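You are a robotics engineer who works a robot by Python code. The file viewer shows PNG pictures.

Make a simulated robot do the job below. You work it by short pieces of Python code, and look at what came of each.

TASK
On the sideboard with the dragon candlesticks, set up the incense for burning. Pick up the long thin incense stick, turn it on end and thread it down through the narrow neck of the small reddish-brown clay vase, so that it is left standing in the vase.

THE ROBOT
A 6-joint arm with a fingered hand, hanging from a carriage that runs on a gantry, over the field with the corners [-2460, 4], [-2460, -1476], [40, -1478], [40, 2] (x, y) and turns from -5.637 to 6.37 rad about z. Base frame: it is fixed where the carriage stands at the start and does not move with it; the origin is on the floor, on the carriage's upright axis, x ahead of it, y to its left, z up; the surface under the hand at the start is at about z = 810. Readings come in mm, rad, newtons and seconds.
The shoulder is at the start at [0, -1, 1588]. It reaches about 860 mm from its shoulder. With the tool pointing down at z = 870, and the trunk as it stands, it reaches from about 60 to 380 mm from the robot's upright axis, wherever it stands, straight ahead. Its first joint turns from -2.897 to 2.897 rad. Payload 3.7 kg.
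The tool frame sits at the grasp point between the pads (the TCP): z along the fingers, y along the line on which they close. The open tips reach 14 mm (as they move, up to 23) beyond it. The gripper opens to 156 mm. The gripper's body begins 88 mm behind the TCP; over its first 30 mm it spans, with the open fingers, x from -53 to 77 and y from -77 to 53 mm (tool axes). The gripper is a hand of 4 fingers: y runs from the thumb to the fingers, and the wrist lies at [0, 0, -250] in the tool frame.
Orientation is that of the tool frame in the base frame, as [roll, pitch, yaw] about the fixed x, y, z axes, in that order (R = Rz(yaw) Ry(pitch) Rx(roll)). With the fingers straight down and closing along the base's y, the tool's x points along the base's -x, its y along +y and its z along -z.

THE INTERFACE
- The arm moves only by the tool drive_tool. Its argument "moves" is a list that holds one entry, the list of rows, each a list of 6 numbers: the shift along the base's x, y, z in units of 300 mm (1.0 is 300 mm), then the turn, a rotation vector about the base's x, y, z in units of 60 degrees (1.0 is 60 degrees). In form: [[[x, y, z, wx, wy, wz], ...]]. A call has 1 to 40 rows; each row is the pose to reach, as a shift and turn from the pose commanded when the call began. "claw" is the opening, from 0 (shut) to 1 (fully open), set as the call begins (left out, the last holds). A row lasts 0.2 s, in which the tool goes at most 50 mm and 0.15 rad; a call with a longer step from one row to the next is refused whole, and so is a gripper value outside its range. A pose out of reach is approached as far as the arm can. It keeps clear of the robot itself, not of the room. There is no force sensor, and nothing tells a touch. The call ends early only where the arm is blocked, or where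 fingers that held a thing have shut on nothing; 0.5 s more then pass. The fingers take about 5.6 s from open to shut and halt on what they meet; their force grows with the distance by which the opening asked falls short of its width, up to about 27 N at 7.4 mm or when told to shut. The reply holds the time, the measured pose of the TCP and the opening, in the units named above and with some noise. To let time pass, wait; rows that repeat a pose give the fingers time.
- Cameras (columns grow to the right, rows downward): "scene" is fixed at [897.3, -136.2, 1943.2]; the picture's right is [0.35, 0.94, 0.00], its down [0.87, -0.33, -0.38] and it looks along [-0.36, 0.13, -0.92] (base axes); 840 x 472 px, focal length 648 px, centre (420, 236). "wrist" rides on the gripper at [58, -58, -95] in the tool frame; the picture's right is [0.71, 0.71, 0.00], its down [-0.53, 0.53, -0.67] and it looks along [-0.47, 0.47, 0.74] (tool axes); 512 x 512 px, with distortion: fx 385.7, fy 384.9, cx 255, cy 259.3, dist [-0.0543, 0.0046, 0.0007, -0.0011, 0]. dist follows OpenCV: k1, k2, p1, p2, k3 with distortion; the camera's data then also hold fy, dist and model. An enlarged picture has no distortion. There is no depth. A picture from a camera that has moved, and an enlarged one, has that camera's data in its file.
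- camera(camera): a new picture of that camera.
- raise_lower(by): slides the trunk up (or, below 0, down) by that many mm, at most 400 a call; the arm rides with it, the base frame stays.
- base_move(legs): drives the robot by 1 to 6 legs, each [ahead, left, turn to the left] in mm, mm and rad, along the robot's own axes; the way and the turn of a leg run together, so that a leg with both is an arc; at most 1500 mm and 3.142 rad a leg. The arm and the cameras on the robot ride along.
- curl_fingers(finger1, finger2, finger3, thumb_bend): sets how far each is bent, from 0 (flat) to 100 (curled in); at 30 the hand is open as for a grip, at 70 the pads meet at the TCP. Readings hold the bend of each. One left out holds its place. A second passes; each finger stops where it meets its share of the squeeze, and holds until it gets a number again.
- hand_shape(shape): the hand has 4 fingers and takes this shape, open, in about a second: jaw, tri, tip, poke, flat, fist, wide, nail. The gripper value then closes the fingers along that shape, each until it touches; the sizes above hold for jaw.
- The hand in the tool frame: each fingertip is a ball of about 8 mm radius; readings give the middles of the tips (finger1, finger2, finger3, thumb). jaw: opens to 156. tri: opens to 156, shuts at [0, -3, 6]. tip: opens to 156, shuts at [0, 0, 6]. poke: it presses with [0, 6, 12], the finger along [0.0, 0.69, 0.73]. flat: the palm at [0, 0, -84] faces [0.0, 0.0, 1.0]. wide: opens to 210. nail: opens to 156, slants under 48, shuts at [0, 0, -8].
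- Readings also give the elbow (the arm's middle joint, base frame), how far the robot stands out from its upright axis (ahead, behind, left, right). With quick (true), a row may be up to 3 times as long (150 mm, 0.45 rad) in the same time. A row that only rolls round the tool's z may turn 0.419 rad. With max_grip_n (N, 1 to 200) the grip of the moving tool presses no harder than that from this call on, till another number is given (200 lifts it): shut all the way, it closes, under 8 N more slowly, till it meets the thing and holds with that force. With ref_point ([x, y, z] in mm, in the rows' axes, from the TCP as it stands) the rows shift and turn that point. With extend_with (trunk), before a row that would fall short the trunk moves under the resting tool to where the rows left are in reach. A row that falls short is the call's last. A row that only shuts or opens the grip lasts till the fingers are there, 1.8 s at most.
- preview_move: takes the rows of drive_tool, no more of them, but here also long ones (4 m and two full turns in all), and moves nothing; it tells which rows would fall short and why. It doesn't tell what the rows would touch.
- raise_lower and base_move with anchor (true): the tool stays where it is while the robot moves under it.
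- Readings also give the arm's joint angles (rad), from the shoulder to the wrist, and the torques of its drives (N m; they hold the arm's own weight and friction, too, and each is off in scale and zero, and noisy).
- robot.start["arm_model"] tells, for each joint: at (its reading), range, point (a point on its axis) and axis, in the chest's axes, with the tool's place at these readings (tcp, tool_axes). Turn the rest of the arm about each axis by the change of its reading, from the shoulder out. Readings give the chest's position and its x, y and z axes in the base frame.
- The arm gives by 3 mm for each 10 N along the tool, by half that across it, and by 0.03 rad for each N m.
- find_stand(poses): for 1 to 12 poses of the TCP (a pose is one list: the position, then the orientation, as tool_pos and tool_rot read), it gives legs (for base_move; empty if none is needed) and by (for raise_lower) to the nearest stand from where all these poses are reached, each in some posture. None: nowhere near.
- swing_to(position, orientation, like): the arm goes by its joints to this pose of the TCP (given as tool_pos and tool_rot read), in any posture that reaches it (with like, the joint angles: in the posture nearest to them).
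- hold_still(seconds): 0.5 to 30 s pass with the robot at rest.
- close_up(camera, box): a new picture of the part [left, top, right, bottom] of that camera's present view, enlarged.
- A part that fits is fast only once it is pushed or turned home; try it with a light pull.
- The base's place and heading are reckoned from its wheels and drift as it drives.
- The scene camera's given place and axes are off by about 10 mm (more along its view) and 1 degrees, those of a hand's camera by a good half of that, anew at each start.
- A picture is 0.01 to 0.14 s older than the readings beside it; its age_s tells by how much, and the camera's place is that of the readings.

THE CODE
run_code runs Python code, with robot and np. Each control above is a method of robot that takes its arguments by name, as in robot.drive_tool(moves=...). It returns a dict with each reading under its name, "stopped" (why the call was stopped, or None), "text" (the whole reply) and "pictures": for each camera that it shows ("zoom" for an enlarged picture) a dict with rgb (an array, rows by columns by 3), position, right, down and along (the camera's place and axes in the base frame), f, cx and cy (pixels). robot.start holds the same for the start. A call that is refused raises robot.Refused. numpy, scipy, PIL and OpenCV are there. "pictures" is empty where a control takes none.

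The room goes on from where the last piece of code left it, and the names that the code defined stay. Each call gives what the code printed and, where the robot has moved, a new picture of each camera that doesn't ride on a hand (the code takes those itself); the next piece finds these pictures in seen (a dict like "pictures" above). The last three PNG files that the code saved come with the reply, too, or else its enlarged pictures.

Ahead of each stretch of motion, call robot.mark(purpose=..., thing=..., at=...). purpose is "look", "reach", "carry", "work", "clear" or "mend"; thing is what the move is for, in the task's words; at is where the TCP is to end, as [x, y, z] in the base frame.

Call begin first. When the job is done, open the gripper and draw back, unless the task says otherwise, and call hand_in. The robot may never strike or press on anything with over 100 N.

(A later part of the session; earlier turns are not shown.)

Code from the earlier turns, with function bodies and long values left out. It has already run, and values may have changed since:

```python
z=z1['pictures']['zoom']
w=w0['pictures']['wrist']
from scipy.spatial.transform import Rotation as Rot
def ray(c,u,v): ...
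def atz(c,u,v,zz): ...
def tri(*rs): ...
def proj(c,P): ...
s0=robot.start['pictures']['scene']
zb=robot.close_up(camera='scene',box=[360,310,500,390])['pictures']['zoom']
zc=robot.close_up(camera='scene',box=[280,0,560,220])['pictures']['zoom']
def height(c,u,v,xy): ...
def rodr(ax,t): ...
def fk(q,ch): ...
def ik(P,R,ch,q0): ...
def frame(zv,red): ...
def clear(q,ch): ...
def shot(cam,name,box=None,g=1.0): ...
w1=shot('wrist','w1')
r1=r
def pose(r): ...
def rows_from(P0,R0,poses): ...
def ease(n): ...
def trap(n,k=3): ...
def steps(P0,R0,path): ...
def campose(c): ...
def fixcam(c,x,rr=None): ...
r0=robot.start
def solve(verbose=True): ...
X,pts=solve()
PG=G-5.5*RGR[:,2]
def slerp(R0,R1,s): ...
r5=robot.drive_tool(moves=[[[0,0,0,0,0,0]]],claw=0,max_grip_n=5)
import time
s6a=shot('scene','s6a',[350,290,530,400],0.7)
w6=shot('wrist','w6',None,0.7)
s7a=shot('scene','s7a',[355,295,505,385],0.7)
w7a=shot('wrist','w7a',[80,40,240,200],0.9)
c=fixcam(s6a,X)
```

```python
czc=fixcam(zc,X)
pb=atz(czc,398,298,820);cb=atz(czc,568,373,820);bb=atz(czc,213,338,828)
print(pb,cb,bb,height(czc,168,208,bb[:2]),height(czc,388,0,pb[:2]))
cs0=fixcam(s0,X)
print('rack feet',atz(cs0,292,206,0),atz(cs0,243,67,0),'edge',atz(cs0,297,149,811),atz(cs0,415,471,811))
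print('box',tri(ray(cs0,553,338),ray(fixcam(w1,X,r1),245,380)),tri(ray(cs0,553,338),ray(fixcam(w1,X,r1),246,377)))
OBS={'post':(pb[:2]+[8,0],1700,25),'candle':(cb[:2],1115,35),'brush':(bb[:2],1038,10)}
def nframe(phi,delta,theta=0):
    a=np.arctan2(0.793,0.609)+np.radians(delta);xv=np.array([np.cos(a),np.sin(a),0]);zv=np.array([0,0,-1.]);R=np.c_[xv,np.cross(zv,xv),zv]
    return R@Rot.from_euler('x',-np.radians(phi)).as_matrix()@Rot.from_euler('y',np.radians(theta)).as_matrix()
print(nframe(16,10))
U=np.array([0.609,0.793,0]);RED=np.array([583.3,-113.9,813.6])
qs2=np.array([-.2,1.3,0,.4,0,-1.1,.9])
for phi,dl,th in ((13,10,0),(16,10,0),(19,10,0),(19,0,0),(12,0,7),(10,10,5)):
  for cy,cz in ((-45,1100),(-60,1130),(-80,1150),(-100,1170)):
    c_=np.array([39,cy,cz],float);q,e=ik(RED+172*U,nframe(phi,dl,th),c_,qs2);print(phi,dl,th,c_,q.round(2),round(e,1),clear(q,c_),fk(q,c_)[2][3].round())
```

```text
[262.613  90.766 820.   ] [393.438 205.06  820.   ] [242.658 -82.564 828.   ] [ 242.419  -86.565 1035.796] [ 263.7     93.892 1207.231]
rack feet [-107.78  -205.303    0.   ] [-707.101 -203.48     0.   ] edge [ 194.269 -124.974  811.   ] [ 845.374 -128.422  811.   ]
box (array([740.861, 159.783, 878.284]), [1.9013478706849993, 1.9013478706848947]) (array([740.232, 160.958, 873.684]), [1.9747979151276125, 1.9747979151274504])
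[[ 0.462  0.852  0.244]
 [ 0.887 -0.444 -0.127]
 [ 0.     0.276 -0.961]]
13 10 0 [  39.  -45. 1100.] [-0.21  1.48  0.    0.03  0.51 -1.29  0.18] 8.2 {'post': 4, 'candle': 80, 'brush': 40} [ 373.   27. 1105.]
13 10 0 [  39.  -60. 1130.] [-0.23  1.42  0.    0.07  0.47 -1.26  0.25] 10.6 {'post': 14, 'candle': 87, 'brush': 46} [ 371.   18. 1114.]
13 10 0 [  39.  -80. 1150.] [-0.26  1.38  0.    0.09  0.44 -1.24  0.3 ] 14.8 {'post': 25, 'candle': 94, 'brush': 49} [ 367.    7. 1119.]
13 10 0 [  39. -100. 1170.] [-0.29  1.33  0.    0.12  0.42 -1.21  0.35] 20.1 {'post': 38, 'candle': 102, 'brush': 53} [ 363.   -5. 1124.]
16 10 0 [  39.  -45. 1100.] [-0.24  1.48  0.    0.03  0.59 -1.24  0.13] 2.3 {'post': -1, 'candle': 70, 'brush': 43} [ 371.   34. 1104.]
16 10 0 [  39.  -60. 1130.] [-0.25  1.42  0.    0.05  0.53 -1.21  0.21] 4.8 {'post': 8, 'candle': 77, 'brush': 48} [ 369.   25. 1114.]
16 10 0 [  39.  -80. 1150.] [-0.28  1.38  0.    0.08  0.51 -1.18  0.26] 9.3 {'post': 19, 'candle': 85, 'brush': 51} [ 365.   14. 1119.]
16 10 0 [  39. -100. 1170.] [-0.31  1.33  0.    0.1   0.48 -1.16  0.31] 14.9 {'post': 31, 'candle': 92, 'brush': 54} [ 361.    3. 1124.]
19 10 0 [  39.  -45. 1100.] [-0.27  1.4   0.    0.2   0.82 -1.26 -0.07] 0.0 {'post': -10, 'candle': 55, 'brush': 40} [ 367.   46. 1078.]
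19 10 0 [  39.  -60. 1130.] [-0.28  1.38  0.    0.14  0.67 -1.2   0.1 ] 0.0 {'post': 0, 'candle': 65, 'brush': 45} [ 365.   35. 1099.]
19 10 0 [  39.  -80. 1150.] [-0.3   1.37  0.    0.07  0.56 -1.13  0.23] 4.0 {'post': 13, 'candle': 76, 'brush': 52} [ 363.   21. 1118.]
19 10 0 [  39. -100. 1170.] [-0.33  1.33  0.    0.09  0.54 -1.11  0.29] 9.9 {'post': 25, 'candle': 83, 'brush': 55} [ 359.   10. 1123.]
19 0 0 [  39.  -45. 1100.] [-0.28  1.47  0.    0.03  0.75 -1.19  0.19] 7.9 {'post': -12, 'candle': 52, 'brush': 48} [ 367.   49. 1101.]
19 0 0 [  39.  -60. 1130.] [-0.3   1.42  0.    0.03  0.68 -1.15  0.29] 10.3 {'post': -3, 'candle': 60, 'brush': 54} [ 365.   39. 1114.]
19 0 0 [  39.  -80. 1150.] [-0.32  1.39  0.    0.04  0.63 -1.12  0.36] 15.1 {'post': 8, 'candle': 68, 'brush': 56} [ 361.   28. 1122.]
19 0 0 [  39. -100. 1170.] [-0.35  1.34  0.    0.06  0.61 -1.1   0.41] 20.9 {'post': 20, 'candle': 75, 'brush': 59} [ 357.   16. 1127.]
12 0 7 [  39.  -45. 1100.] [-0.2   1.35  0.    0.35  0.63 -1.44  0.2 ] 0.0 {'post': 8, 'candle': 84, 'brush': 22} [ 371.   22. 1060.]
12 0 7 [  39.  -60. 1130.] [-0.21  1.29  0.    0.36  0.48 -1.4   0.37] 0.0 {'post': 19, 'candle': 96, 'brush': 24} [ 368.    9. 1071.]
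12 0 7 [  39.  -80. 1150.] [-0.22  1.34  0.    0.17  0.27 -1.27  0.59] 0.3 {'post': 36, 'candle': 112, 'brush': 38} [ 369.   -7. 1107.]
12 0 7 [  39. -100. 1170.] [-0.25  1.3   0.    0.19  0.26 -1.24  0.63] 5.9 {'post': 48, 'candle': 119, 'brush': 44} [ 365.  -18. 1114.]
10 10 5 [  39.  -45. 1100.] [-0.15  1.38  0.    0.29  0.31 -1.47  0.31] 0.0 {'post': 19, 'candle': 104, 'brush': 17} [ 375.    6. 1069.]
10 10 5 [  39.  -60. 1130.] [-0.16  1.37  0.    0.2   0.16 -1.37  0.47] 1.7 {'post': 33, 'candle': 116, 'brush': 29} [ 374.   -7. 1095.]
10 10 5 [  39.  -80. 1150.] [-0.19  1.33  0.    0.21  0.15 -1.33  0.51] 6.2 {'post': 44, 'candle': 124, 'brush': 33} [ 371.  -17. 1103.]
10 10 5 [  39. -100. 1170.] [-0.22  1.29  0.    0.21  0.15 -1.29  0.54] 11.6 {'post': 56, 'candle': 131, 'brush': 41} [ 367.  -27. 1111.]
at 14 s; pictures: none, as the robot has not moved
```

```python
def pframe(alpha,head):
    a=np.radians(alpha);h=np.radians(head)
    return Rot.from_euler('z',h).as_matrix()@frame([np.sin(a),0,-np.cos(a)],[0,-1,0])
T3=np.array([-40,0,15.])
for cy,cz in ((-70,1150),(-70,1180),(-85,1160),(-85,1185),(-100,1170)):
    c_=np.array([39,cy,cz],float);print(c_)
    for tip,a_,h_ in (([709,23,819.5],26,10),([668,47,819.5],18,14)):
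        R_=pframe(a_,h_);q,e=ik(tip-R_@T3,R_,c_,qs2);print('  push',q.round(2),round(e,1),clear(q,c_),fk(q,c_)[2][3].round())
    for phi,dl,th in ((7,30,1.5),(9,30,1.5),(9,35,1.5)):
        q,e=ik(np.array([654,25,811.]),nframe(phi,dl,th),c_,qs2);print('  nail',phi,dl,q.round(2),round(e,1),clear(q,c_),fk(q,c_)[2][3].round())
```

```text
[  39.  -70. 1150.]
  push [-0.18  1.11  0.    0.73  0.02 -1.39  0.77] 0.0 {'post': 35, 'candle': 115, 'brush': -1} [ 354.  -12. 1032.]
  push [-0.25  1.12  0.    0.76  0.16 -1.57  0.62] 0.0 {'post': 19, 'candle': 90, 'brush': 9} [ 350.    8. 1034.]
  nail 7 30 [-0.14  1.15  0.    0.61 -0.12 -1.64  0.39] 0.0 {'post': 46, 'candle': 131, 'brush': 0} [ 360.  -24. 1044.]
  nail 9 30 [-0.14  1.1   0.    0.73 -0.17 -1.67  0.44] 0.0 {'post': 46, 'candle': 133, 'brush': -10} [ 354.  -26. 1026.]
  nail 9 35 [-0.08  1.19  0.    0.53 -0.65 -1.56  0.77] 0.0 {'post': 62, 'candle': 156, 'brush': 0} [ 366.  -44. 1055.]
[  39.  -70. 1180.]
  push [-0.18  1.09  0.    0.67  0.01 -1.3   0.78] 0.0 {'post': 36, 'candle': 116, 'brush': 15} [ 351.  -12. 1055.]
  push [-0.21  1.09  0.    0.71 -0.12 -1.48  0.87] 0.0 {'post': 28, 'candle': 104, 'brush': 19} [ 349.   -3. 1055.]
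  nail 7 30 [-0.18  1.16  0.    0.47  0.22 -1.51  0.1 ] 0.0 {'post': 35, 'candle': 115, 'brush': 30} [ 359.  -11. 1077.]
  nail 9 30 [-0.22  1.13  0.    0.54  0.47 -1.51 -0.13] 0.0 {'post': 27, 'candle': 101, 'brush': 28} [ 353.   -0. 1068.]
  nail 9 35 [-0.13  1.08  0.    0.65 -0.2  -1.57  0.37] 0.4 {'post': 49, 'candle': 136, 'brush': 6} [ 352.  -29. 1051.]
[  39.  -85. 1160.]
  push [-0.22  1.13  0.    0.67  0.08 -1.34  0.75] 0.0 {'post': 42, 'candle': 117, 'brush': 2} [ 353.  -16. 1045.]
  push [-0.27  1.13  0.    0.7   0.13 -1.51  0.68] 0.0 {'post': 28, 'candle': 96, 'brush': 9} [ 349.    0. 1047.]
  nail 7 30 [-0.23  1.21  0.    0.43  0.36 -1.52 -0.01] 0.0 {'post': 39, 'candle': 113, 'brush': 20} [ 361.  -11. 1075.]
  nail 9 30 [-0.26  1.19  0.    0.48  0.58 -1.51 -0.2 ] 0.0 {'post': 32, 'candle': 101, 'brush': 19} [ 357.   -2. 1067.]
  nail 9 35 [-0.16  1.1   0.    0.68 -0.14 -1.62  0.34] 0.0 {'post': 55, 'candle': 138, 'brush': -8} [ 353.  -33. 1038.]
[  39.  -85. 1185.]
  push [-0.21  1.11  0.    0.6   0.05 -1.26  0.77] 0.0 {'post': 43, 'candle': 118, 'brush': 19} [ 352.  -17. 1067.]
  push [-0.25  1.11  0.    0.65  0.03 -1.44  0.77] 0.0 {'post': 31, 'candle': 101, 'brush': 23} [ 348.   -4. 1066.]
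  nail 7 30 [-0.2   1.19  0.    0.39  0.13 -1.45  0.2 ] 0.0 {'post': 46, 'candle': 124, 'brush': 35} [ 361.  -21. 1092.]
  nail 9 30 [-0.23  1.13  0.    0.51  0.37 -1.49 -0.01] 0.0 {'post': 38, 'candle': 110, 'brush': 25} [ 353.  -11. 1073.]
  nail 9 35 [-0.21  1.11  0.    0.57  0.27 -1.52 -0.01] 0.0 {'post': 43, 'candle': 118, 'brush': 18} [ 351.  -17. 1065.]
[  39. -100. 1170.]
  push [-0.24  1.15  0.    0.59  0.11 -1.28  0.75] 0.0 {'post': 49, 'candle': 120, 'brush': 9} [ 353.  -22. 1062.]
  push [-0.29  1.15  0.    0.62  0.12 -1.45  0.71] 0.0 {'post': 36, 'candle': 100, 'brush': 15} [ 349.   -7. 1064.]
  nail 7 30 [-0.23  1.23  0.    0.37  0.18 -1.47  0.18] 0.0 {'post': 53, 'candle': 126, 'brush': 26} [ 362.  -25. 1089.]
  nail 9 30 [-0.27  1.18  0.    0.47  0.44 -1.49 -0.05] 0.0 {'post': 43, 'candle': 111, 'brush': 18} [ 355.  -14. 1073.]
  nail 9 35 [-0.25  1.16  0.    0.52  0.38 -1.52 -0.09] 0.0 {'post': 47, 'candle': 116, 'brush': 12} [ 353.  -19. 1065.]
at 14 s; pictures: none, as the robot has not moved
```

```python
CH2=np.array([39,-78,1195.]);RP=pframe(26,10)
P,R=pose(r5)
Pa=np.array([709,23,819.5+25])-RP@T3+(np.array(r5['chest position'])-CH2)
C=P+[0,0,90]
path=[((1-s)**2*P+2*s*(1-s)*C+s*s*Pa,slerp(R,RP,s*s)) for s in trap(11)]
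print(Pa,steps(P,R,path))
rows=rows_from(P,R,path)
pv=robot.preview_move(moves=[rows]);print(pv['text'])
if 'every row' in pv['text']:
    robot.mark(purpose='mend',thing='incense stick',at=(np.array([709,23,819.5])-RP@T3).round().tolist())
    r8=robot.drive_tool(moves=[rows]);print(r8['tool_pos'],r8['stopped'])
    r8=robot.base_move(legs=[[5,101,0]]);print(r8['tool_pos'],r8['stopped'])
    r8=robot.curl_fingers(finger3=0);print(r8['text'])
    w8=shot('wrist','w8',None,0.7)
```

```text
[ 717.248  -47.173 1045.881] (np.float64(20.081204313993048), 0.05109452424458147)
every row is in reach
fingertips at the last pose, as now bent (base frame): [[723.0, -40.0, 1042.0], [726.0, -52.0, 1041.0], [715.0, -53.0, 1037.0], [712.0, -41.0, 1036.0]]
[716.4, -47.0, 1044.9] None
[722.9, 53.8, 1045.4] None
time_s: 19.8
tool_pos: [722.9, 54.0, 1045.4]
tool_rot: [2.812, -0.323, 1.017]
width: 0.1
shape: fingers
bend: [69.0, 69.0, 61.0, 70.0]
fingertips: [[9.4, -0.8, 8.4], [-0.3, 8.1, 7.9], [-23.0, 0.3, 9.9], [-0.1, -9.0, 7.3]]
joint angles: [-0.19, 1.1, 0.0, 0.684, -0.012, -1.328, 0.81]
joint torques: [0.19, 21.62, -0.33, 6.18, 0.04, 0.4, -0.11]
elbow: [351.1, -19.6, 1248.7]
trunk travel left (down, up): [-438.0, 241.0]
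robot x, y, heading: [38.1, -79.7, -0.001]
stands out: [711.0, 94.0, 235.0, 94.0]
chest position: [39.4, -76.6, 1370.6]
chest axes: [[1.0, -0.0033, 0.0], [0.0033, 1.0, 0.0], [0.0, 0.0, 1.0]]
at 20 s; pictures: scene, w8.png
```

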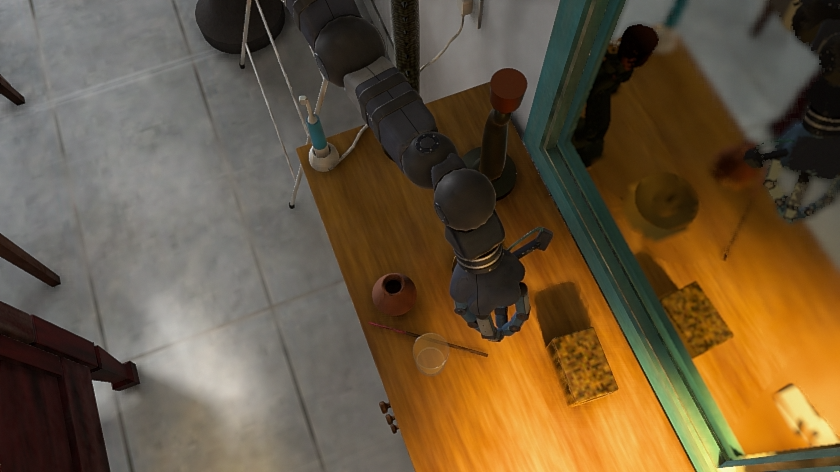

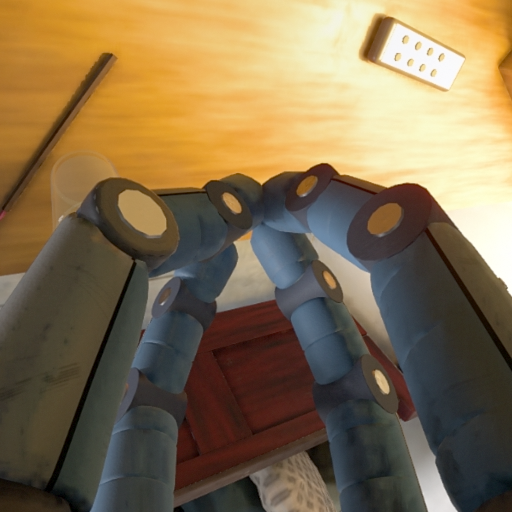

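```python
time.sleep(3)
w8b=shot('wrist','w8b',None,0.7)
r9=robot.raise_lower(by=-80);print(r9['text'])
w9=shot('wrist','w9',None,0.7)
```

```text
time_s: 21.3
tool_pos: [722.4, 54.7, 965.1]
tool_rot: [2.812, -0.323, 1.017]
width: 0.1
shape: fingers
bend: [68.0, 69.0, 51.0, 70.0]
fingertips: [[9.4, -0.8, 8.4], [-0.3, 8.1, 7.9], [-41.4, 0.0, 14.3], [-0.7, -7.9, 8.0]]
joint angles: [-0.19, 1.1, 0.0, 0.688, -0.012, -1.33, 0.81]
joint torques: [0.25, 21.65, -0.32, 5.82, 0.11, 0.45, -0.06]
elbow: [351.6, -18.3, 1169.3]
trunk travel left (down, up): [-358.0, 321.0]
robot x, y, heading: [38.1, -79.7, -0.001]
stands out: [711.0, 94.0, 235.0, 94.0]
chest position: [38.5, -77.1, 1290.0]
chest axes: [[1.0, -0.0033, 0.0], [0.0033, 1.0, 0.0], [0.0, 0.0, 1.0]]
at 21 s; pictures: scene, w8b.png, w9.png
```

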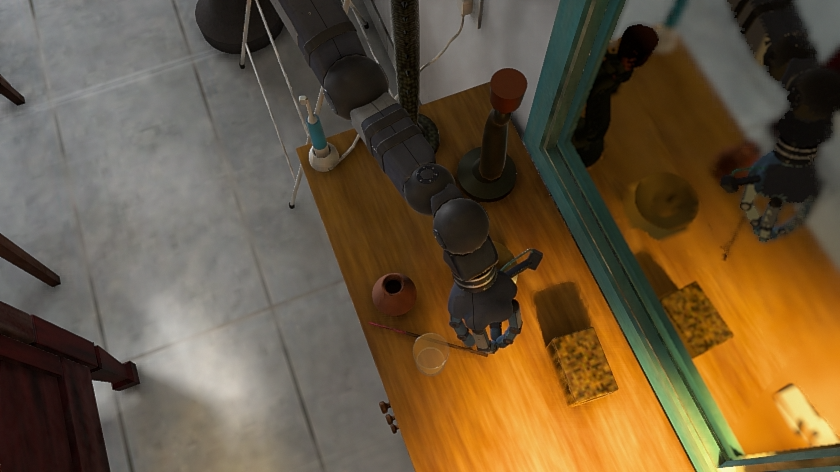

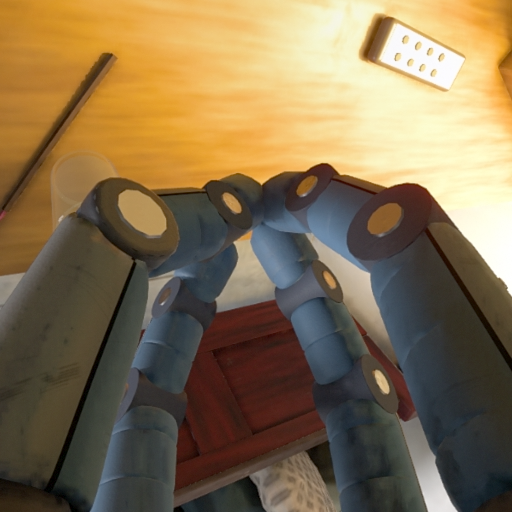

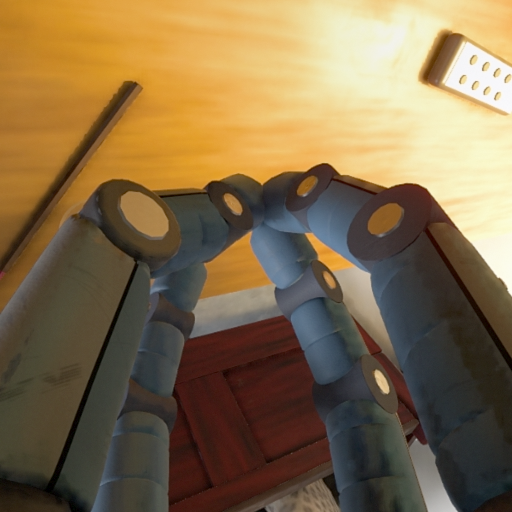

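```python
w9a=shot('wrist','w9a',[0,60,220,280],0.9)
c8=fixcam(w8,X,r8);c9=fixcam(w9,X,r9)
print(atz(c8,109,57,813.6),atz(c9,133,86,813.6),atz(c8,3,213,813.6),atz(c9,2,272,813.6))
r10=robot.curl_fingers(finger3=51);print(r10['fingertips'],r10['bend'])
T3=np.array(r10['fingertips'][2]);N=np.array([0.793,-0.609,0])
RP=pframe(28,11);S0=RED+195*U+17*N;S0[2]=819.5
GL=np.array([688.6,-37.2])
for dz in (25,0):
  for t in ([-41,0,14],[-51,0,-5],[-54,0,-36],[-47,0,-60],[-40,0,-84]):
    x_=S0+[0,0,dz]+RP@(np.array(t)-T3);print(x_,np.linalg.norm(x_[:2]-GL))
print(ik(S0-RP@T3,RP,CH2,qs2))
```

```text
[714.909  57.102 813.6  ] [714.94   57.408 813.6  ] [625.371 -62.914 813.6  ] [625.955 -61.691 813.6  ]
[[9.4, -0.8, 8.4], [-0.3, 8.1, 7.9], [-47.0, 0.1, 14.4], [-0.7, -7.9, 8.0]] [68.0, 69.0, 48.0, 70.0]
[718.145  35.283 846.812] 78.27314591414579
[704.609  25.449 860.268] 64.66178205839311
[688.889  20.232 886.644] 57.432711796046746
[681.174  23.775 910.158] 61.42529268232495
[673.46   27.318 933.673] 66.27029963463433
[718.145  35.283 821.812] 78.27314591414579
[704.609  25.449 835.268] 64.66178205839311
[688.889  20.232 861.644] 57.432711796046746
[681.174  23.775 885.158] 61.42529268232495
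[673.46   27.318 908.673] 66.27029963463433
(array([-0.213,  1.134,  0.   ,  0.515,  0.025, -1.16 ,  0.781]), np.float64(1.7632351499407469e-13))
at 22 s; pictures: scene, w9a.png
```

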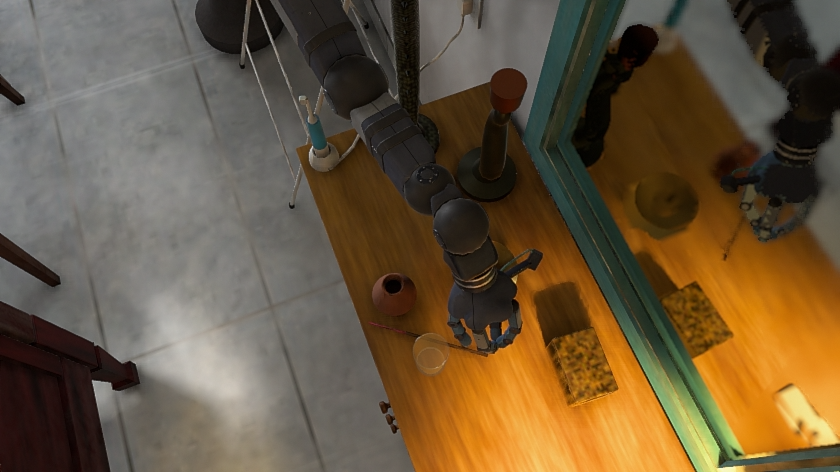

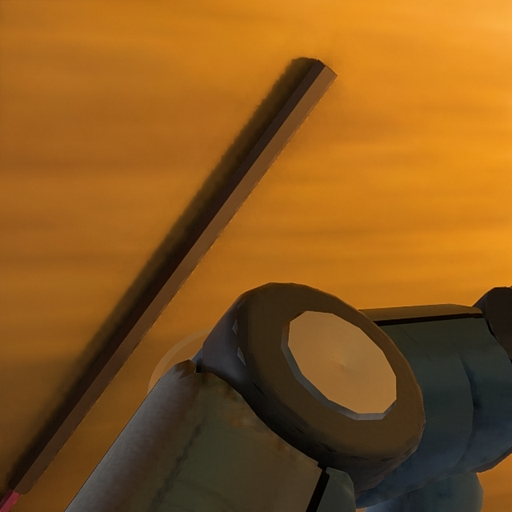

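```python
RED=np.array([582.5,-115.5,813.6])
S0=RED+194*U+16*N;S0[2]=819.5
def go(r,path,**kw):
    P,R=pose(r);rows=rows_from(P,R,path)
    pv=robot.preview_move(moves=[rows])
    assert 'every row' in pv['text'],pv['text']
    out=robot.drive_tool(moves=[rows],**kw)
    print('aim',path[-1][0],'got',out['tool_pos'],'rot err',Rot.from_matrix(pose(out)[1]@path[-1][1].T).as_rotvec(),out['stopped'],out['width'],out['joint angles']);return out
def line(r,P1,R1,n):
    P,R=pose(r);return [(P+(P1-P)*s,slerp(R,R1,s)) for s in ease(n)]
robot.mark(purpose='mend',thing='incense stick',at=(S0-RP@T3).round().tolist())
r11=go(r10,line(r10,S0-RP@T3+[0,0,95+22],RP,3))
r11=robot.raise_lower(by=-95);print(r11['text'])
w11=shot('wrist','w11',None,0.7)
s11=shot('scene','s11',[400,300,560,390],0.6)
s11b=shot('scene','s11b',[200,0,520,180],0.6)
```

```text
aim [729.086  65.588 964.784] got [728.1, 63.1, 964.1] rot err [ 0.     0.005 -0.005] None 0.1 [-0.211, 1.117, 0.0, 0.63, 0.031, -1.264, 0.773]
time_s: 25.0
tool_pos: [728.5, 64.5, 871.0]
tool_rot: [2.786, -0.336, 1.033]
width: 0.1
shape: fingers
bend: [68.0, 69.0, 44.0, 70.0]
fingertips: [[9.4, -0.8, 8.4], [-0.3, 8.1, 7.9], [-57.2, -0.2, 10.1], [-0.7, -7.9, 8.0]]
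joint angles: [-0.211, 1.115, 0.0, 0.639, 0.031, -1.271, 0.773]
joint torques: [0.48, 21.35, -0.36, 6.02, 0.09, 0.5, -0.11]
elbow: [352.6, -6.8, 1077.2]
trunk travel left (down, up): [-263.0, 416.0]
robot x, y, heading: [38.1, -79.7, -0.001]
stands out: [717.0, 94.0, 244.0, 94.0]
chest position: [39.5, -77.9, 1195.1]
chest axes: [[1.0, -0.0033, 0.0], [0.0033, 1.0, 0.0], [0.0, 0.0, 1.0]]
at 25 s; pictures: scene, w11.png, s11.png, s11b.png
```

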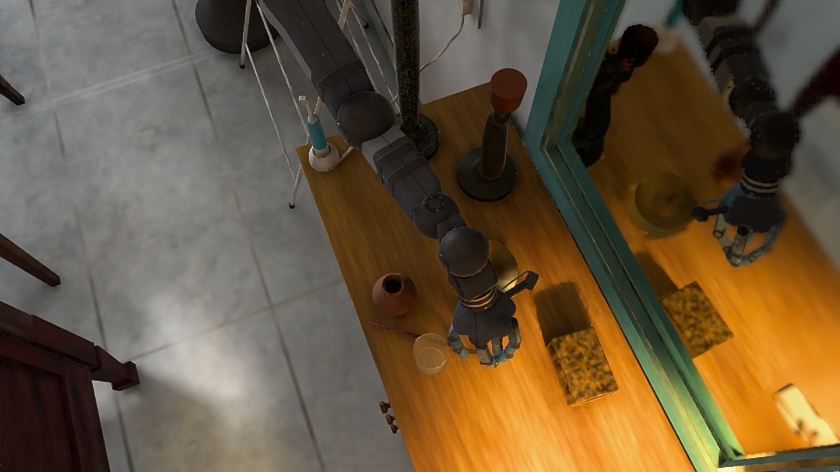

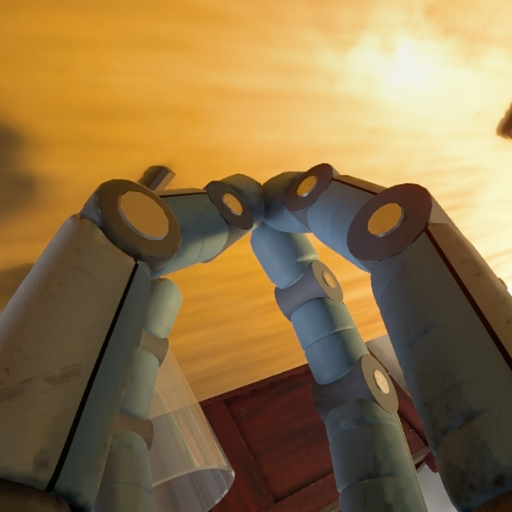

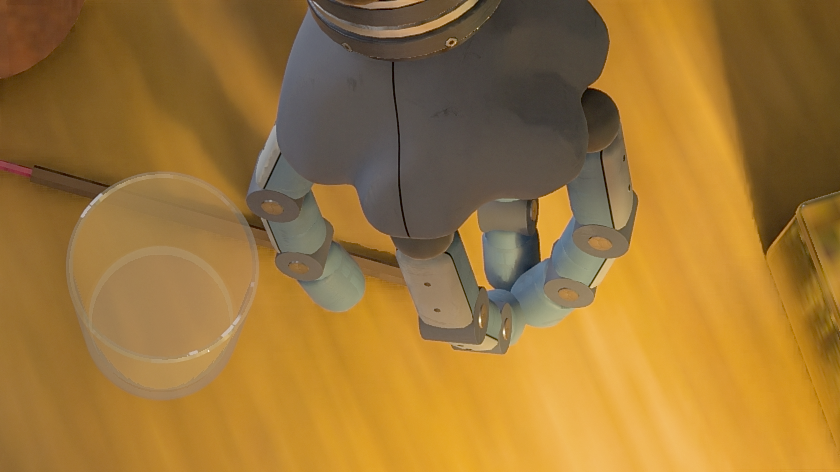

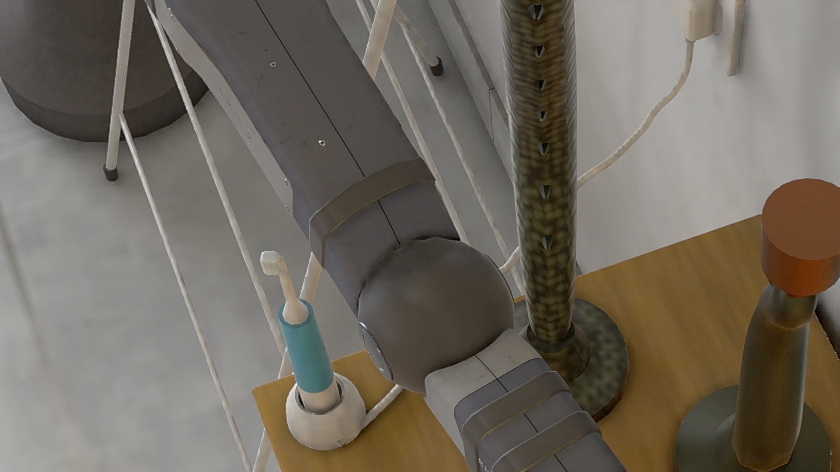

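```python
print('rim now',atz(fixcam(s11,X),163,266,903),'rim before',atz(fixcam(zb,X),425.5,241.5,903))
P,R=pose(r11);T3=np.array(r11['fingertips'][2]);print('tip3',P+R@T3,proj(fixcam(s11,X),P+R@T3))
w11a=shot('wrist','w11a',[115,130,205,220],0.9)
print(tri(ray(fixcam(w11,X,r11),163,171),ray(fixcam(w9a,X,r9),324,67),ray(c8,109,57)))
print(tri(ray(fixcam(w11,X,r11),163,171),ray(fixcam(w7a,X,r5),344,91),ray(fixcam(w9a,X,r9),324,67),ray(fixcam(s7a,X),724,318)))
```

```text
rim now [688.87  -36.954 903.   ] rim before [689.159 -37.193 903.   ]
tip3 [705.308  19.117 843.136] [341.242 288.119]
(array([717.404,  56.178, 806.473]), [0.29161119630706733, 1.6186957332264549, 1.4740925722451061])
(array([716.473,  59.475, 815.323]), [2.2271590663287393, 1.391188056868962, 0.9452024866977623, 0.07968614360801342])
at 25 s; pictures: w11a.png
```

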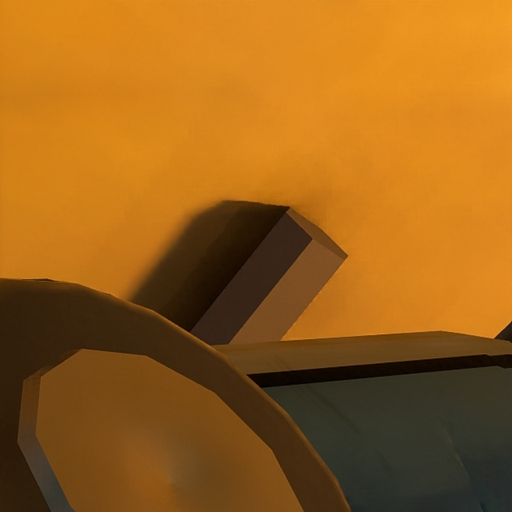

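```python
S0=RED+191*U+16*N;S0[2]=819.5;S1=np.array([665,49,819.5]);RP0=pframe(29,12);RP1=pframe(21,17)
chn=np.array(r11['chest position'])
for s_,R_ in ((S0,RP0),(S1,RP1)):
    q,e=ik(s_-R_@T3,R_,chn,qs2);print(q,e,clear(q,chn))
t0=P+R@T3
path=[]
for s in ease(4):
    R_=slerp(R,RP0,s);t=t0+(S0-t0)*np.array([min(1,1.6*s),min(1,1.6*s),s]);path.append((t-R_@T3,R_))
for s in trap(11):
    R_=slerp(RP0,RP1,s);path.append((S0+(S1-S0)*s-R_@T3,R_))
assert min(clear(q,chn).values())>10
robot.mark(purpose='mend',thing='incense stick',at=path[-1][0].round().tolist())
r12=go(r11,path);print(r12['fingertips'],r12['joint torques'])
w12=shot('wrist','w12',None,0.7)
s12=shot('scene','s12',[355,280,555,392],0.6)
```

```text
[-0.214  1.118  0.     0.543  0.006 -1.155  0.784] 4.908288462151048e-13 {'post': 36, 'candle': 111, 'brush': 32}
[-0.247  1.06   0.     0.708 -0.106 -1.401  0.843] 1.8463489266493784e-13 {'post': 27, 'candle': 97, 'brush': 24}
aim [685.991  97.564 843.475] got [687.8, 96.8, 842.8] rot err [-0.002 -0.003 -0.001] None 0.1 [-0.251, 1.066, 0.0, 0.686, -0.082, -1.388, 0.819]
[[9.4, -0.8, 8.4], [-0.3, 8.1, 7.9], [-55.0, 2.7, 9.7], [-0.7, -7.9, 8.0]] [-0.06, 19.88, -0.31, 5.4, 0.04, 0.23, -0.02]
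at 29 s; pictures: scene, w12.png, s12.png
```

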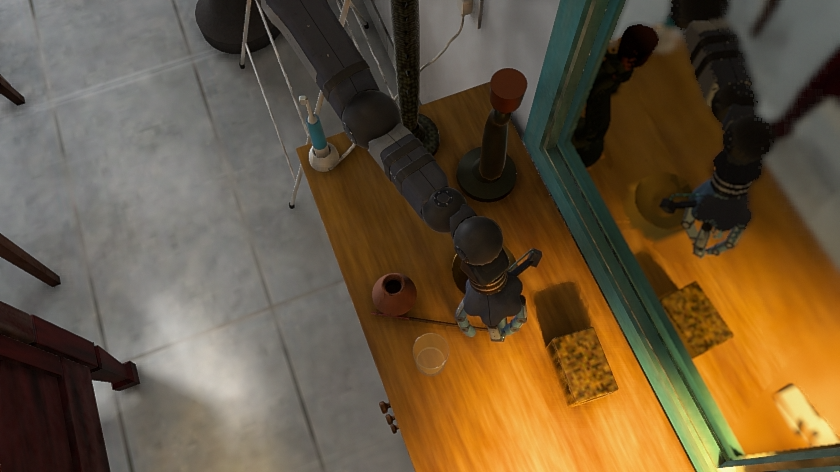

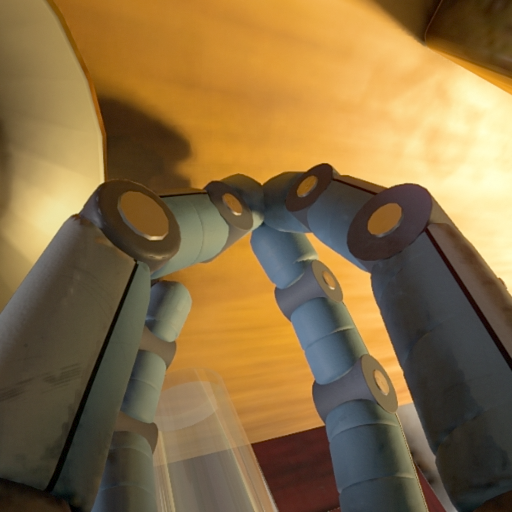

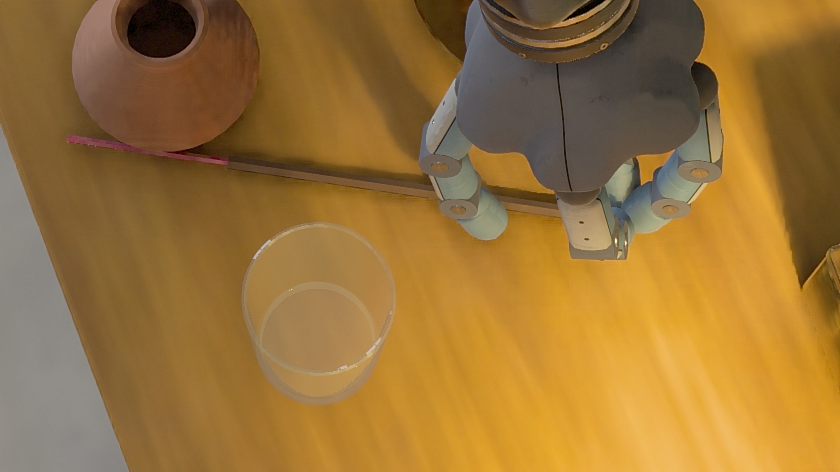

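```python
c=fixcam(s12,X)
A=[atz(c,*q,814) for q in ((68,139),(228,163),(556,210))]
print(A);U2=(A[2]-A[0])/np.linalg.norm(A[2]-A[0]);print(U2,np.degrees(np.arctan2(U2[1],U2[0])))
N2=np.array([U2[1],-U2[0],0])
for n_,p_ in (('vase',[559.3,-53.9,814]),('glass',[688.6,-37.2,814]),('bowl',[580,111.2,814])): print(n_,(p_-A[0])@U2,(p_-A[0])@N2)
print('mouth',atz(c,160,19,898.4))
P,R=pose(r12);t=P+R@np.array(r12['fingertips'][2]);print(t,(t-A[0])@U2,(t-A[0])@N2)
cz=fixcam(z,X);cw=fixcam(w,X,r0)
print('bowl rim',tri(ray(fixcam(s0,X),485.3,270.3),ray(cw,167,199)))
for zz in (840,850,860): print(np.linalg.norm(atz(cz,494,50,zz)-atz(cz,718,55,zz))/2)
```

```text
[array([ 567.881, -103.326,  814.   ]), array([603.214, -43.666, 814.   ]), array([673.882,  77.506, 814.   ])]
[0.506 0.863 0.   ] 59.62180769880093
vase 38.30048027394816 -32.39831374455968
glass 118.09538750484128 70.70431852064088
bowl 191.2013783930531 -98.03226345331252
mouth [559.398 -53.506 898.4  ]
[670.039  48.691 820.519] 182.8075362019492 11.255734153892833
bowl rim (array([578.604, 111.053, 841.7  ]), [2.2332048294641385, 2.2332048294641345])
59.58489013665718
59.04486961177957
58.50484908690194
at 29 s; pictures: none, as the robot has not moved
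```

```python
P,R=pose(r12)
robot.mark(purpose='mend',thing='incense stick',at=[651,39,815])
r13=go(r12,[(P+N2*2.5+[0,0,0.5],R),(P+N2*6+[0,0,4],R),(P+N2*8+[0,0,12],R)])
r13=robot.raise_lower(by=100)
r13=robot.hand_shape(shape='nail');print(r13['text'])
w13=shot('wrist','w13',None,0.7)
s13=shot('scene','s13',[355,260,595,395],0.6)
```

```text
aim [694.702  92.754 854.8  ] got [693.3, 92.0, 855.5] rot err [0.002 0.003 0.003] None 0.1 [-0.237, 1.11, 0.0, 0.635, -0.117, -1.381, 0.841]
time_s: 32.7
tool_pos: [694.6, 92.9, 955.1]
tool_rot: [2.877, -0.257, 1.118]
width: 149.3
shape: nail
bend: [10.0, 31.0, 11.0, 32.0]
fingertips: [[109.1, 0.1, -6.1], [-0.2, 82.4, 8.2], [-108.5, 0.2, -6.0], [-1.0, -81.6, 8.2]]
joint angles: [-0.236, 1.114, 0.0, 0.628, -0.12, -1.374, 0.845]
joint torques: [0.34, 21.69, -0.34, 6.12, 0.1, 0.33, -0.11]
elbow: [348.9, -4.5, 1174.0]
trunk travel left (down, up): [-363.0, 316.0]
robot x, y, heading: [38.1, -79.7, -0.001]
stands out: [741.0, 94.0, 280.0, 94.0]
chest position: [38.9, -76.7, 1296.5]
chest axes: [[1.0, -0.0033, 0.0], [0.0033, 1.0, 0.0], [0.0, 0.0, 1.0]]
at 33 s; pictures: scene, w13.png, s13.png
```

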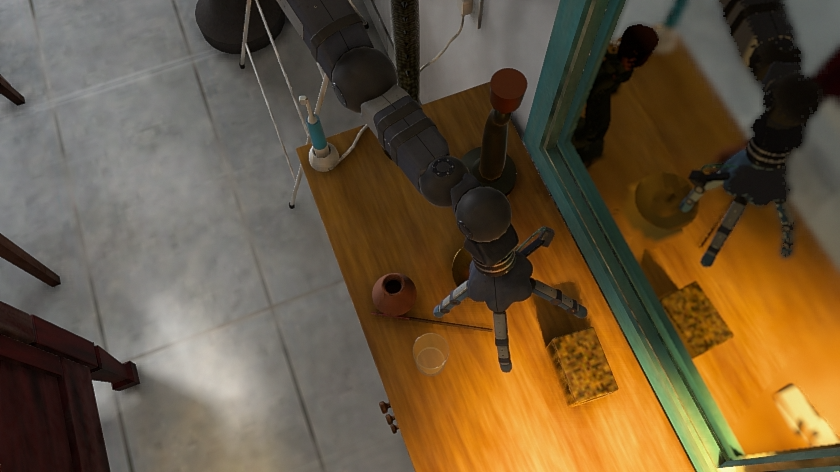

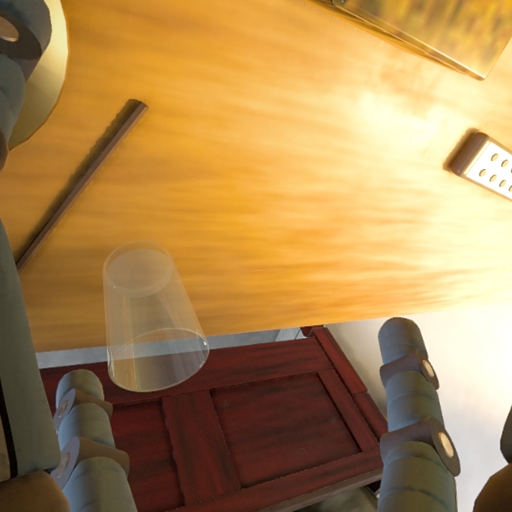

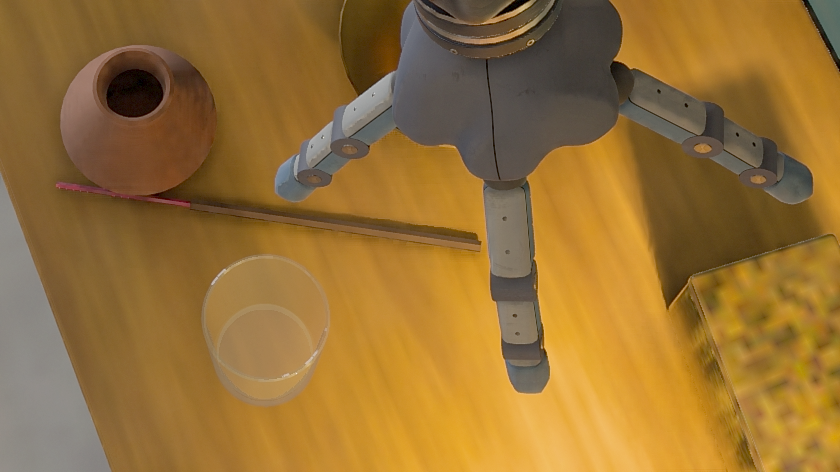

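```python
c=fixcam(s13,X);A=[atz(c,*q,814) for q in ((57,186),(191,206),(481,246))];print(A)
c13=fixcam(w13,X,r13);print(atz(c13,138,103,814),atz(c13,20,265,814),tri(ray(c13,138,103),ray(c,481,246)))
RED2=A[0];U2=(A[2]-A[0])/np.linalg.norm(A[2]-A[0]);N2=np.array([U2[1],-U2[0],0]);print(U2)
def hframe(head,phi,theta): return nframe(phi,head-52.48,theta)
def handpts(Pt,Rt):
    segs=[[(-40,0,-84),(-84,0,-56),(-115,0,-12)],[(40,0,-84),(84,0,-56),(115,0,-12)],[(0,40,-84),(0,56,-36),(0,36,-14),(0,16,-8)],[(0,-40,-84),(0,-56,-36),(0,-36,-14),(0,-16,-8)]]
    return [np.vstack([np.linspace(s[i],s[i+1],8) for i in range(len(s)-1)])@Rt.T+Pt for s in segs]
def objclear(Pt,Rt):
    S=np.vstack(handpts(Pt,Rt));out={}
    for n_,xy,zs,rs in (('vase',(559.3,-53.9),[811,835,845,880,898],[24,40,40,19,20]),('glass',(688.6,-37.2),[811,903],[26,31]),('bowl',(579,111),[811,845],[24,60])):
        zz=np.linspace(zs[0],zs[-1],30);rr=np.interp(zz,zs,rs);d=np.linalg.norm(S[:,:2]-xy,axis=1)
        out[n_]=round(float(np.sqrt(np.maximum(d[:,None]-rr,0)**2+(S[:,2:3]-zz)**2).min()-11),1)
    return out
for s_ in (160,168):
 for head in (70,75):
  for phi,th in ((7,0.5),(10,0.5)):
   for cz_ in (1180,):
    c_=np.array([39,-77.5,cz_]);R_=hframe(head,phi,th);P_=RED2+s_*U2;P_[2]=811
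    q,e=ik(P_,R_,c_,qs2);print(s_,head,phi,cz_,q.round(2),round(e,1),clear(q,c_),objclear(P_,R_))
```

```text
[array([ 568.379, -103.535,  814.   ]), array([603.868, -43.505, 814.   ]), array([678.135,  85.433, 814.   ])]
[676.825  84.085 814.   ] [611.814 -32.867 814.   ] (array([677.479,  84.798, 814.507]), [0.9263268720804171, 0.9263268720805077])
[0.502 0.865 0.   ]
160 70 7 1180 [-0.25  1.26  0.    0.26  0.36 -1.4   0.23] 0.0 {'post': 25, 'candle': 96, 'brush': 52} {'vase': 0.4, 'glass': 15.5, 'bowl': -9.0}
160 70 10 1180 [-0.29  1.2   0.    0.39  0.65 -1.41 -0.01] 0.0 {'post': 14, 'candle': 78, 'brush': 45} {'vase': -1.0, 'glass': 15.8, 'bowl': -11.0}
160 75 7 1180 [-0.25  1.23  0.    0.33  0.39 -1.43  0.12] 0.0 {'post': 26, 'candle': 96, 'brush': 46} {'vase': 9.2, 'glass': 19.9, 'bowl': -7.6}
160 75 10 1180 [-0.29  1.17  0.    0.44  0.66 -1.43 -0.11] 0.0 {'post': 16, 'candle': 80, 'brush': 40} {'vase': 7.4, 'glass': 20.0, 'bowl': -8.7}
168 70 7 1180 [-0.25  1.3   0.    0.16  0.26 -1.34  0.33] 2.9 {'post': 26, 'candle': 97, 'brush': 61} {'vase': 3.5, 'glass': 23.0, 'bowl': -10.6}
168 70 10 1180 [-0.29  1.23  0.    0.32  0.53 -1.38  0.11] 0.0 {'post': 15, 'candle': 79, 'brush': 50} {'vase': 2.3, 'glass': 23.2, 'bowl': -11.0}
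168 75 7 1180 [-0.24  1.29  0.    0.18  0.23 -1.35  0.27] 1.5 {'post': 28, 'candle': 100, 'brush': 59} {'vase': 12.5, 'glass': 22.5, 'bowl': -9.7}
168 75 10 1180 [-0.29  1.2   0.    0.39  0.55 -1.41  0.  ] 0.0 {'post': 16, 'candle': 81, 'brush': 44} {'vase': 11.1, 'glass': 25.8, 'bowl': -11.0}
at 33 s; pictures: none, as the robot has not moved
```

```python
for s_ in (135,142,149):
 for head in (72,77,82):
  for phi,th in ((3,0.5),(6,0.5)):
    c_=np.array([39,-77.5,1180]);R_=hframe(head,phi,th);P_=RED2+s_*U2;P_[2]=811
    q,e=ik(P_,R_,c_,qs2);print(s_,head,phi,q.round(2),round(e,1),clear(q,c_),objclear(P_,R_))
```

```text
135 72 3 [-0.2   1.22  0.    0.36  0.39 -1.52  0.13] 0.0 {'post': 37, 'candle': 114, 'brush': 40} {'vase': 0.9, 'glass': -5.6, 'bowl': 9.3}
135 72 6 [-0.25  1.19  0.    0.42  0.69 -1.5  -0.13] 0.0 {'post': 26, 'candle': 96, 'brush': 39} {'vase': -0.9, 'glass': -5.0, 'bowl': 9.1}
135 77 3 [-0.13  1.15  0.    0.51 -0.22 -1.61  0.58] 1.0 {'post': 57, 'candle': 145, 'brush': 18} {'vase': 9.1, 'glass': -1.1, 'bowl': 6.6}
135 77 6 [-0.25  1.18  0.    0.44  0.7  -1.51 -0.23] 0.0 {'post': 27, 'candle': 98, 'brush': 36} {'vase': 7.2, 'glass': -0.8, 'bowl': 4.6}
135 82 3 [-0.13  1.15  0.    0.5  -0.18 -1.6   0.45] 0.0 {'post': 56, 'candle': 143, 'brush': 19} {'vase': 17.2, 'glass': 3.5, 'bowl': -1.4}
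135 82 6 [-0.13  1.05  0.    0.71 -0.21 -1.67  0.48] 0.0 {'post': 55, 'candle': 142, 'brush': -2} {'vase': 15.1, 'glass': 3.6, 'bowl': -3.3}
142 72 3 [-0.19  1.25  0.    0.29  0.2  -1.48  0.3 ] 0.0 {'post': 41, 'candle': 119, 'brush': 45} {'vase': 1.5, 'glass': 0.5, 'bowl': 3.4}
142 72 6 [-0.25  1.2   0.    0.39  0.59 -1.48 -0.03] 0.0 {'post': 26, 'candle': 97, 'brush': 41} {'vase': -0.4, 'glass': 0.9, 'bowl': 3.4}
142 77 3 [-0.19  1.23  0.    0.33  0.2  -1.5   0.22] 0.0 {'post': 41, 'candle': 121, 'brush': 42} {'vase': 9.8, 'glass': 5.1, 'bowl': 8.2}
142 77 6 [-0.24  1.19  0.    0.42  0.59 -1.5  -0.13] 0.0 {'post': 27, 'candle': 98, 'brush': 38} {'vase': 7.9, 'glass': 5.3, 'bowl': 8.1}
142 82 3 [-0.18  1.22  0.    0.36  0.17 -1.52  0.15] 0.0 {'post': 43, 'candle': 123, 'brush': 38} {'vase': 18.1, 'glass': 9.4, 'bowl': 2.0}
142 82 6 [-0.24  1.17  0.    0.45  0.59 -1.52 -0.21] 0.0 {'post': 28, 'candle': 100, 'brush': 34} {'vase': 16.3, 'glass': 9.7, 'bowl': 0.1}
149 72 3 [-0.19  1.28  0.    0.21  0.12 -1.43  0.38] 2.7 {'post': 41, 'candle': 120, 'brush': 53} {'vase': 2.8, 'glass': 6.8, 'bowl': -2.2}
149 72 6 [-0.24  1.22  0.    0.36  0.48 -1.47  0.08] 0.0 {'post': 27, 'candle': 98, 'brush': 43} {'vase': 1.1, 'glass': 7.1, 'bowl': -2.0}
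149 77 3 [-0.18  1.28  0.    0.22  0.09 -1.44  0.32] 2.2 {'post': 42, 'candle': 122, 'brush': 51} {'vase': 11.3, 'glass': 11.3, 'bowl': 2.4}
149 77 6 [-0.24  1.2   0.    0.39  0.48 -1.49 -0.01] 0.0 {'post': 28, 'candle': 100, 'brush': 40} {'vase': 9.4, 'glass': 11.5, 'bowl': 2.5}
149 82 3 [-0.18  1.27  0.    0.23  0.06 -1.45  0.26] 1.9 {'post': 44, 'candle': 124, 'brush': 50} {'vase': 19.7, 'glass': 15.4, 'bowl': 5.9}
149 82 6 [-0.24  1.18  0.    0.43  0.47 -1.5  -0.1 ] 0.0 {'post': 29, 'candle': 102, 'brush': 36} {'vase': 17.9, 'glass': 15.7, 'bowl': 4.1}
at 33 s; pictures: none, as the robot has not moved
```

```python
def lframe(xhead,alpha,lhead):
    a=np.radians(xhead);xv=np.array([np.cos(a),np.sin(a),0]);zv=np.array([0,0,-1.]);R=np.c_[xv,np.cross(zv,xv),zv]
    h=np.radians(lhead);return Rot.from_rotvec(np.radians(alpha)*np.array([np.sin(h),-np.cos(h),0])).as_matrix()@R
def boxclear(Pt,Rt):
    S=np.vstack(handpts(Pt,Rt));lo=np.array([738,155,811]);hi=np.array([855,240,882])
    return round(float(np.linalg.norm(np.maximum(np.maximum(lo-S,S-hi),0),axis=1).min()-11),1)
T3=np.array([-115,0,-12.]);c_=np.array([39,-77.5,1195])
for xh in (60,68):
 for s_,a_,lh in ((165,28,24),(165,28,30),(135,27,24),(103,26,20),(103,26,24),(103,22,22)):
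    R_=lframe(xh,a_,lh);t=RED2+s_*U2;t[2]=824;P_=t-R_@T3
    q,e=ik(P_,R_,c_,qs2);print(xh,s_,a_,lh,P_.round(),q.round(2),round(e,1),clear(q,c_),objclear(P_,R_),boxclear(P_,R_))
```

```text
60 165 28 24 [704. 137. 857.] [-0.26  1.08  0.    0.67 -0.24 -1.26  1.03] 0.0 {'post': 23, 'candle': 92, 'brush': 30} {'vase': 80.5, 'glass': 47.2, 'bowl': 22.6} 18.4
60 165 28 30 [704. 136. 860.] [-0.22  1.12  0.    0.59 -0.42 -1.21  1.17] 0.0 {'post': 34, 'candle': 109, 'brush': 33} {'vase': 80.5, 'glass': 47.2, 'bowl': 23.9} 24.5
60 135 27 24 [689. 111. 856.] [-0.19  1.01  0.    0.83 -0.48 -1.35  1.22] 0.0 {'post': 40, 'candle': 118, 'brush': 7} {'vase': 52.0, 'glass': 34.9, 'bowl': 9.5} 16.0
60 103 26 20 [674.  84. 852.] [-0.14  0.96  0.    0.95 -0.69 -1.43  1.37] 0.0 {'post': 53, 'candle': 138, 'brush': -9} {'vase': 22.7, 'glass': 34.4, 'bowl': -1.6} 16.5
60 103 26 24 [674.  83. 854.] [-0.12  0.99  0.    0.89 -0.82 -1.39  1.48] 0.0 {'post': 60, 'candle': 149, 'brush': -5} {'vase': 22.6, 'glass': 34.4, 'bowl': 1.3} 20.0
60 103 22 22 [676.  84. 847.] [-0.15  1.03  0.    0.79 -0.61 -1.42  1.29] 0.0 {'post': 51, 'candle': 135, 'brush': 7} {'vase': 23.1, 'glass': 34.4, 'bowl': -3.9} 7.1
68 165 28 24 [691. 144. 852.] [-0.28  1.02  0.    0.79 -0.27 -1.31  0.93] 0.0 {'post': 19, 'candle': 85, 'brush': 19} {'vase': 80.5, 'glass': 47.2, 'bowl': 10.9} 16.2
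68 165 28 30 [690. 143. 856.] [-0.23  1.06  0.    0.72 -0.49 -1.27  1.11] 0.0 {'post': 31, 'candle': 105, 'brush': 20} {'vase': 80.5, 'glass': 47.2, 'bowl': 14.4} 22.1
68 135 27 24 [676. 118. 851.] [-0.2   0.97  0.    0.91 -0.56 -1.39  1.16] 0.0 {'post': 38, 'candle': 115, 'brush': 0} {'vase': 52.0, 'glass': 34.9, 'bowl': -3.3} 25.4
68 103 26 20 [661.  91. 847.] [-0.15  0.93  0.    1.01 -0.8  -1.45  1.35] 0.0 {'post': 51, 'candle': 133, 'brush': -14} {'vase': 22.4, 'glass': 34.4, 'bowl': -8.2} 36.3
68 103 26 24 [660.  91. 849.] [-0.12  0.96  0.    0.95 -0.93 -1.41  1.46] 0.0 {'post': 58, 'candle': 140, 'brush': -11} {'vase': 22.4, 'glass': 34.4, 'bowl': -4.9} 38.2
68 103 22 22 [662.  92. 843.] [-0.16  1.    0.    0.86 -0.74 -1.45  1.3 ] 0.0 {'post': 50, 'candle': 134, 'brush': 0} {'vase': 22.9, 'glass': 34.4, 'bowl': -10.0} 31.6
at 33 s; pictures: none, as the robot has not moved
```

```python
for cz_ in (1220,1235):
 c_=np.array([39,-77.5,cz_])
 for xh,a_,lh in ((56,29,27),(52,29,24)):
  for s_ in (174,143,112):
    R_=lframe(xh,a_,lh);t=RED2+s_*U2;t[2]=824;P_=t-R_@T3
    q,e=ik(P_,R_,c_,qs2);print(cz_,xh,s_,a_,lh,P_.round(),q.round(2),round(e,1),clear(q,c_),objclear(P_,R_),boxclear(P_,R_))
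```

```text
1220 56 174 29 27 [714. 139. 862.] [-0.25  1.16  0.    0.4  -0.22 -1.06  1.06] 0.0 {'post': 25, 'candle': 95, 'brush': 67} {'vase': 89.2, 'glass': 52.5, 'bowl': 22.8} 19.9
1220 56 143 29 27 [698. 112. 862.] [-0.19  1.01  0.    0.75 -0.43 -1.24  1.22] 0.0 {'post': 42, 'candle': 122, 'brush': 24} {'vase': 59.5, 'glass': 37.2, 'bowl': 21.7} 28.5
1220 56 112 29 27 [683.  86. 862.] [-0.11  0.94  0.    0.9  -0.69 -1.3   1.42] 0.0 {'post': 60, 'candle': 150, 'brush': 1} {'vase': 30.5, 'glass': 33.1, 'bowl': 12.4} 29.2
1220 52 174 29 24 [720. 135. 863.] [-0.26  1.24  0.    0.23 -0.13 -0.96  1.05] 0.4 {'post': 22, 'candle': 91, 'brush': 86} {'vase': 89.2, 'glass': 52.5, 'bowl': 23.4} 22.5
1220 52 143 29 24 [705. 108. 863.] [-0.2   1.01  0.    0.73 -0.32 -1.23  1.2 ] 0.0 {'post': 38, 'candle': 116, 'brush': 28} {'vase': 59.5, 'glass': 37.2, 'bowl': 26.4} 29.5
1220 52 112 29 24 [689.  81. 863.] [-0.13  0.94  0.    0.9  -0.57 -1.31  1.38] 0.0 {'post': 57, 'candle': 145, 'brush': 2} {'vase': 30.6, 'glass': 33.1, 'bowl': 16.9} 29.5
1235 56 174 29 27 [714. 139. 862.] [-0.26  1.22  0.    0.22 -0.17 -0.94  1.02] 0.9 {'post': 24, 'candle': 93, 'brush': 93} {'vase': 89.2, 'glass': 52.5, 'bowl': 22.8} 19.9
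1235 56 143 29 27 [698. 112. 862.] [-0.19  1.    0.    0.71 -0.37 -1.2   1.17] 0.0 {'post': 40, 'candle': 119, 'brush': 34} {'vase': 59.5, 'glass': 37.2, 'bowl': 21.7} 28.5
1235 56 112 29 27 [683.  86. 862.] [-0.12  0.92  0.    0.89 -0.6  -1.27  1.34] 0.0 {'post': 58, 'candle': 146, 'brush': 9} {'vase': 30.5, 'glass': 33.1, 'bowl': 12.4} 29.2
1235 52 174 29 24 [720. 135. 863.] [-0.26  1.22  0.    0.23 -0.13 -0.93  1.05] 3.4 {'post': 22, 'candle': 90, 'brush': 94} {'vase': 89.2, 'glass': 52.5, 'bowl': 23.4} 22.5
1235 52 143 29 24 [705. 108. 863.] [-0.21  1.01  0.    0.69 -0.28 -1.19  1.15] 0.0 {'post': 37, 'candle': 114, 'brush': 39} {'vase': 59.5, 'glass': 37.2, 'bowl': 26.4} 29.5
1235 52 112 29 24 [689.  81. 863.] [-0.14  0.92  0.    0.88 -0.49 -1.28  1.31] 0.0 {'post': 55, 'candle': 141, 'brush': 10} {'vase': 30.6, 'glass': 33.1, 'bowl': 16.9} 29.5
at 33 s; pictures: none, as the robot has not moved
```

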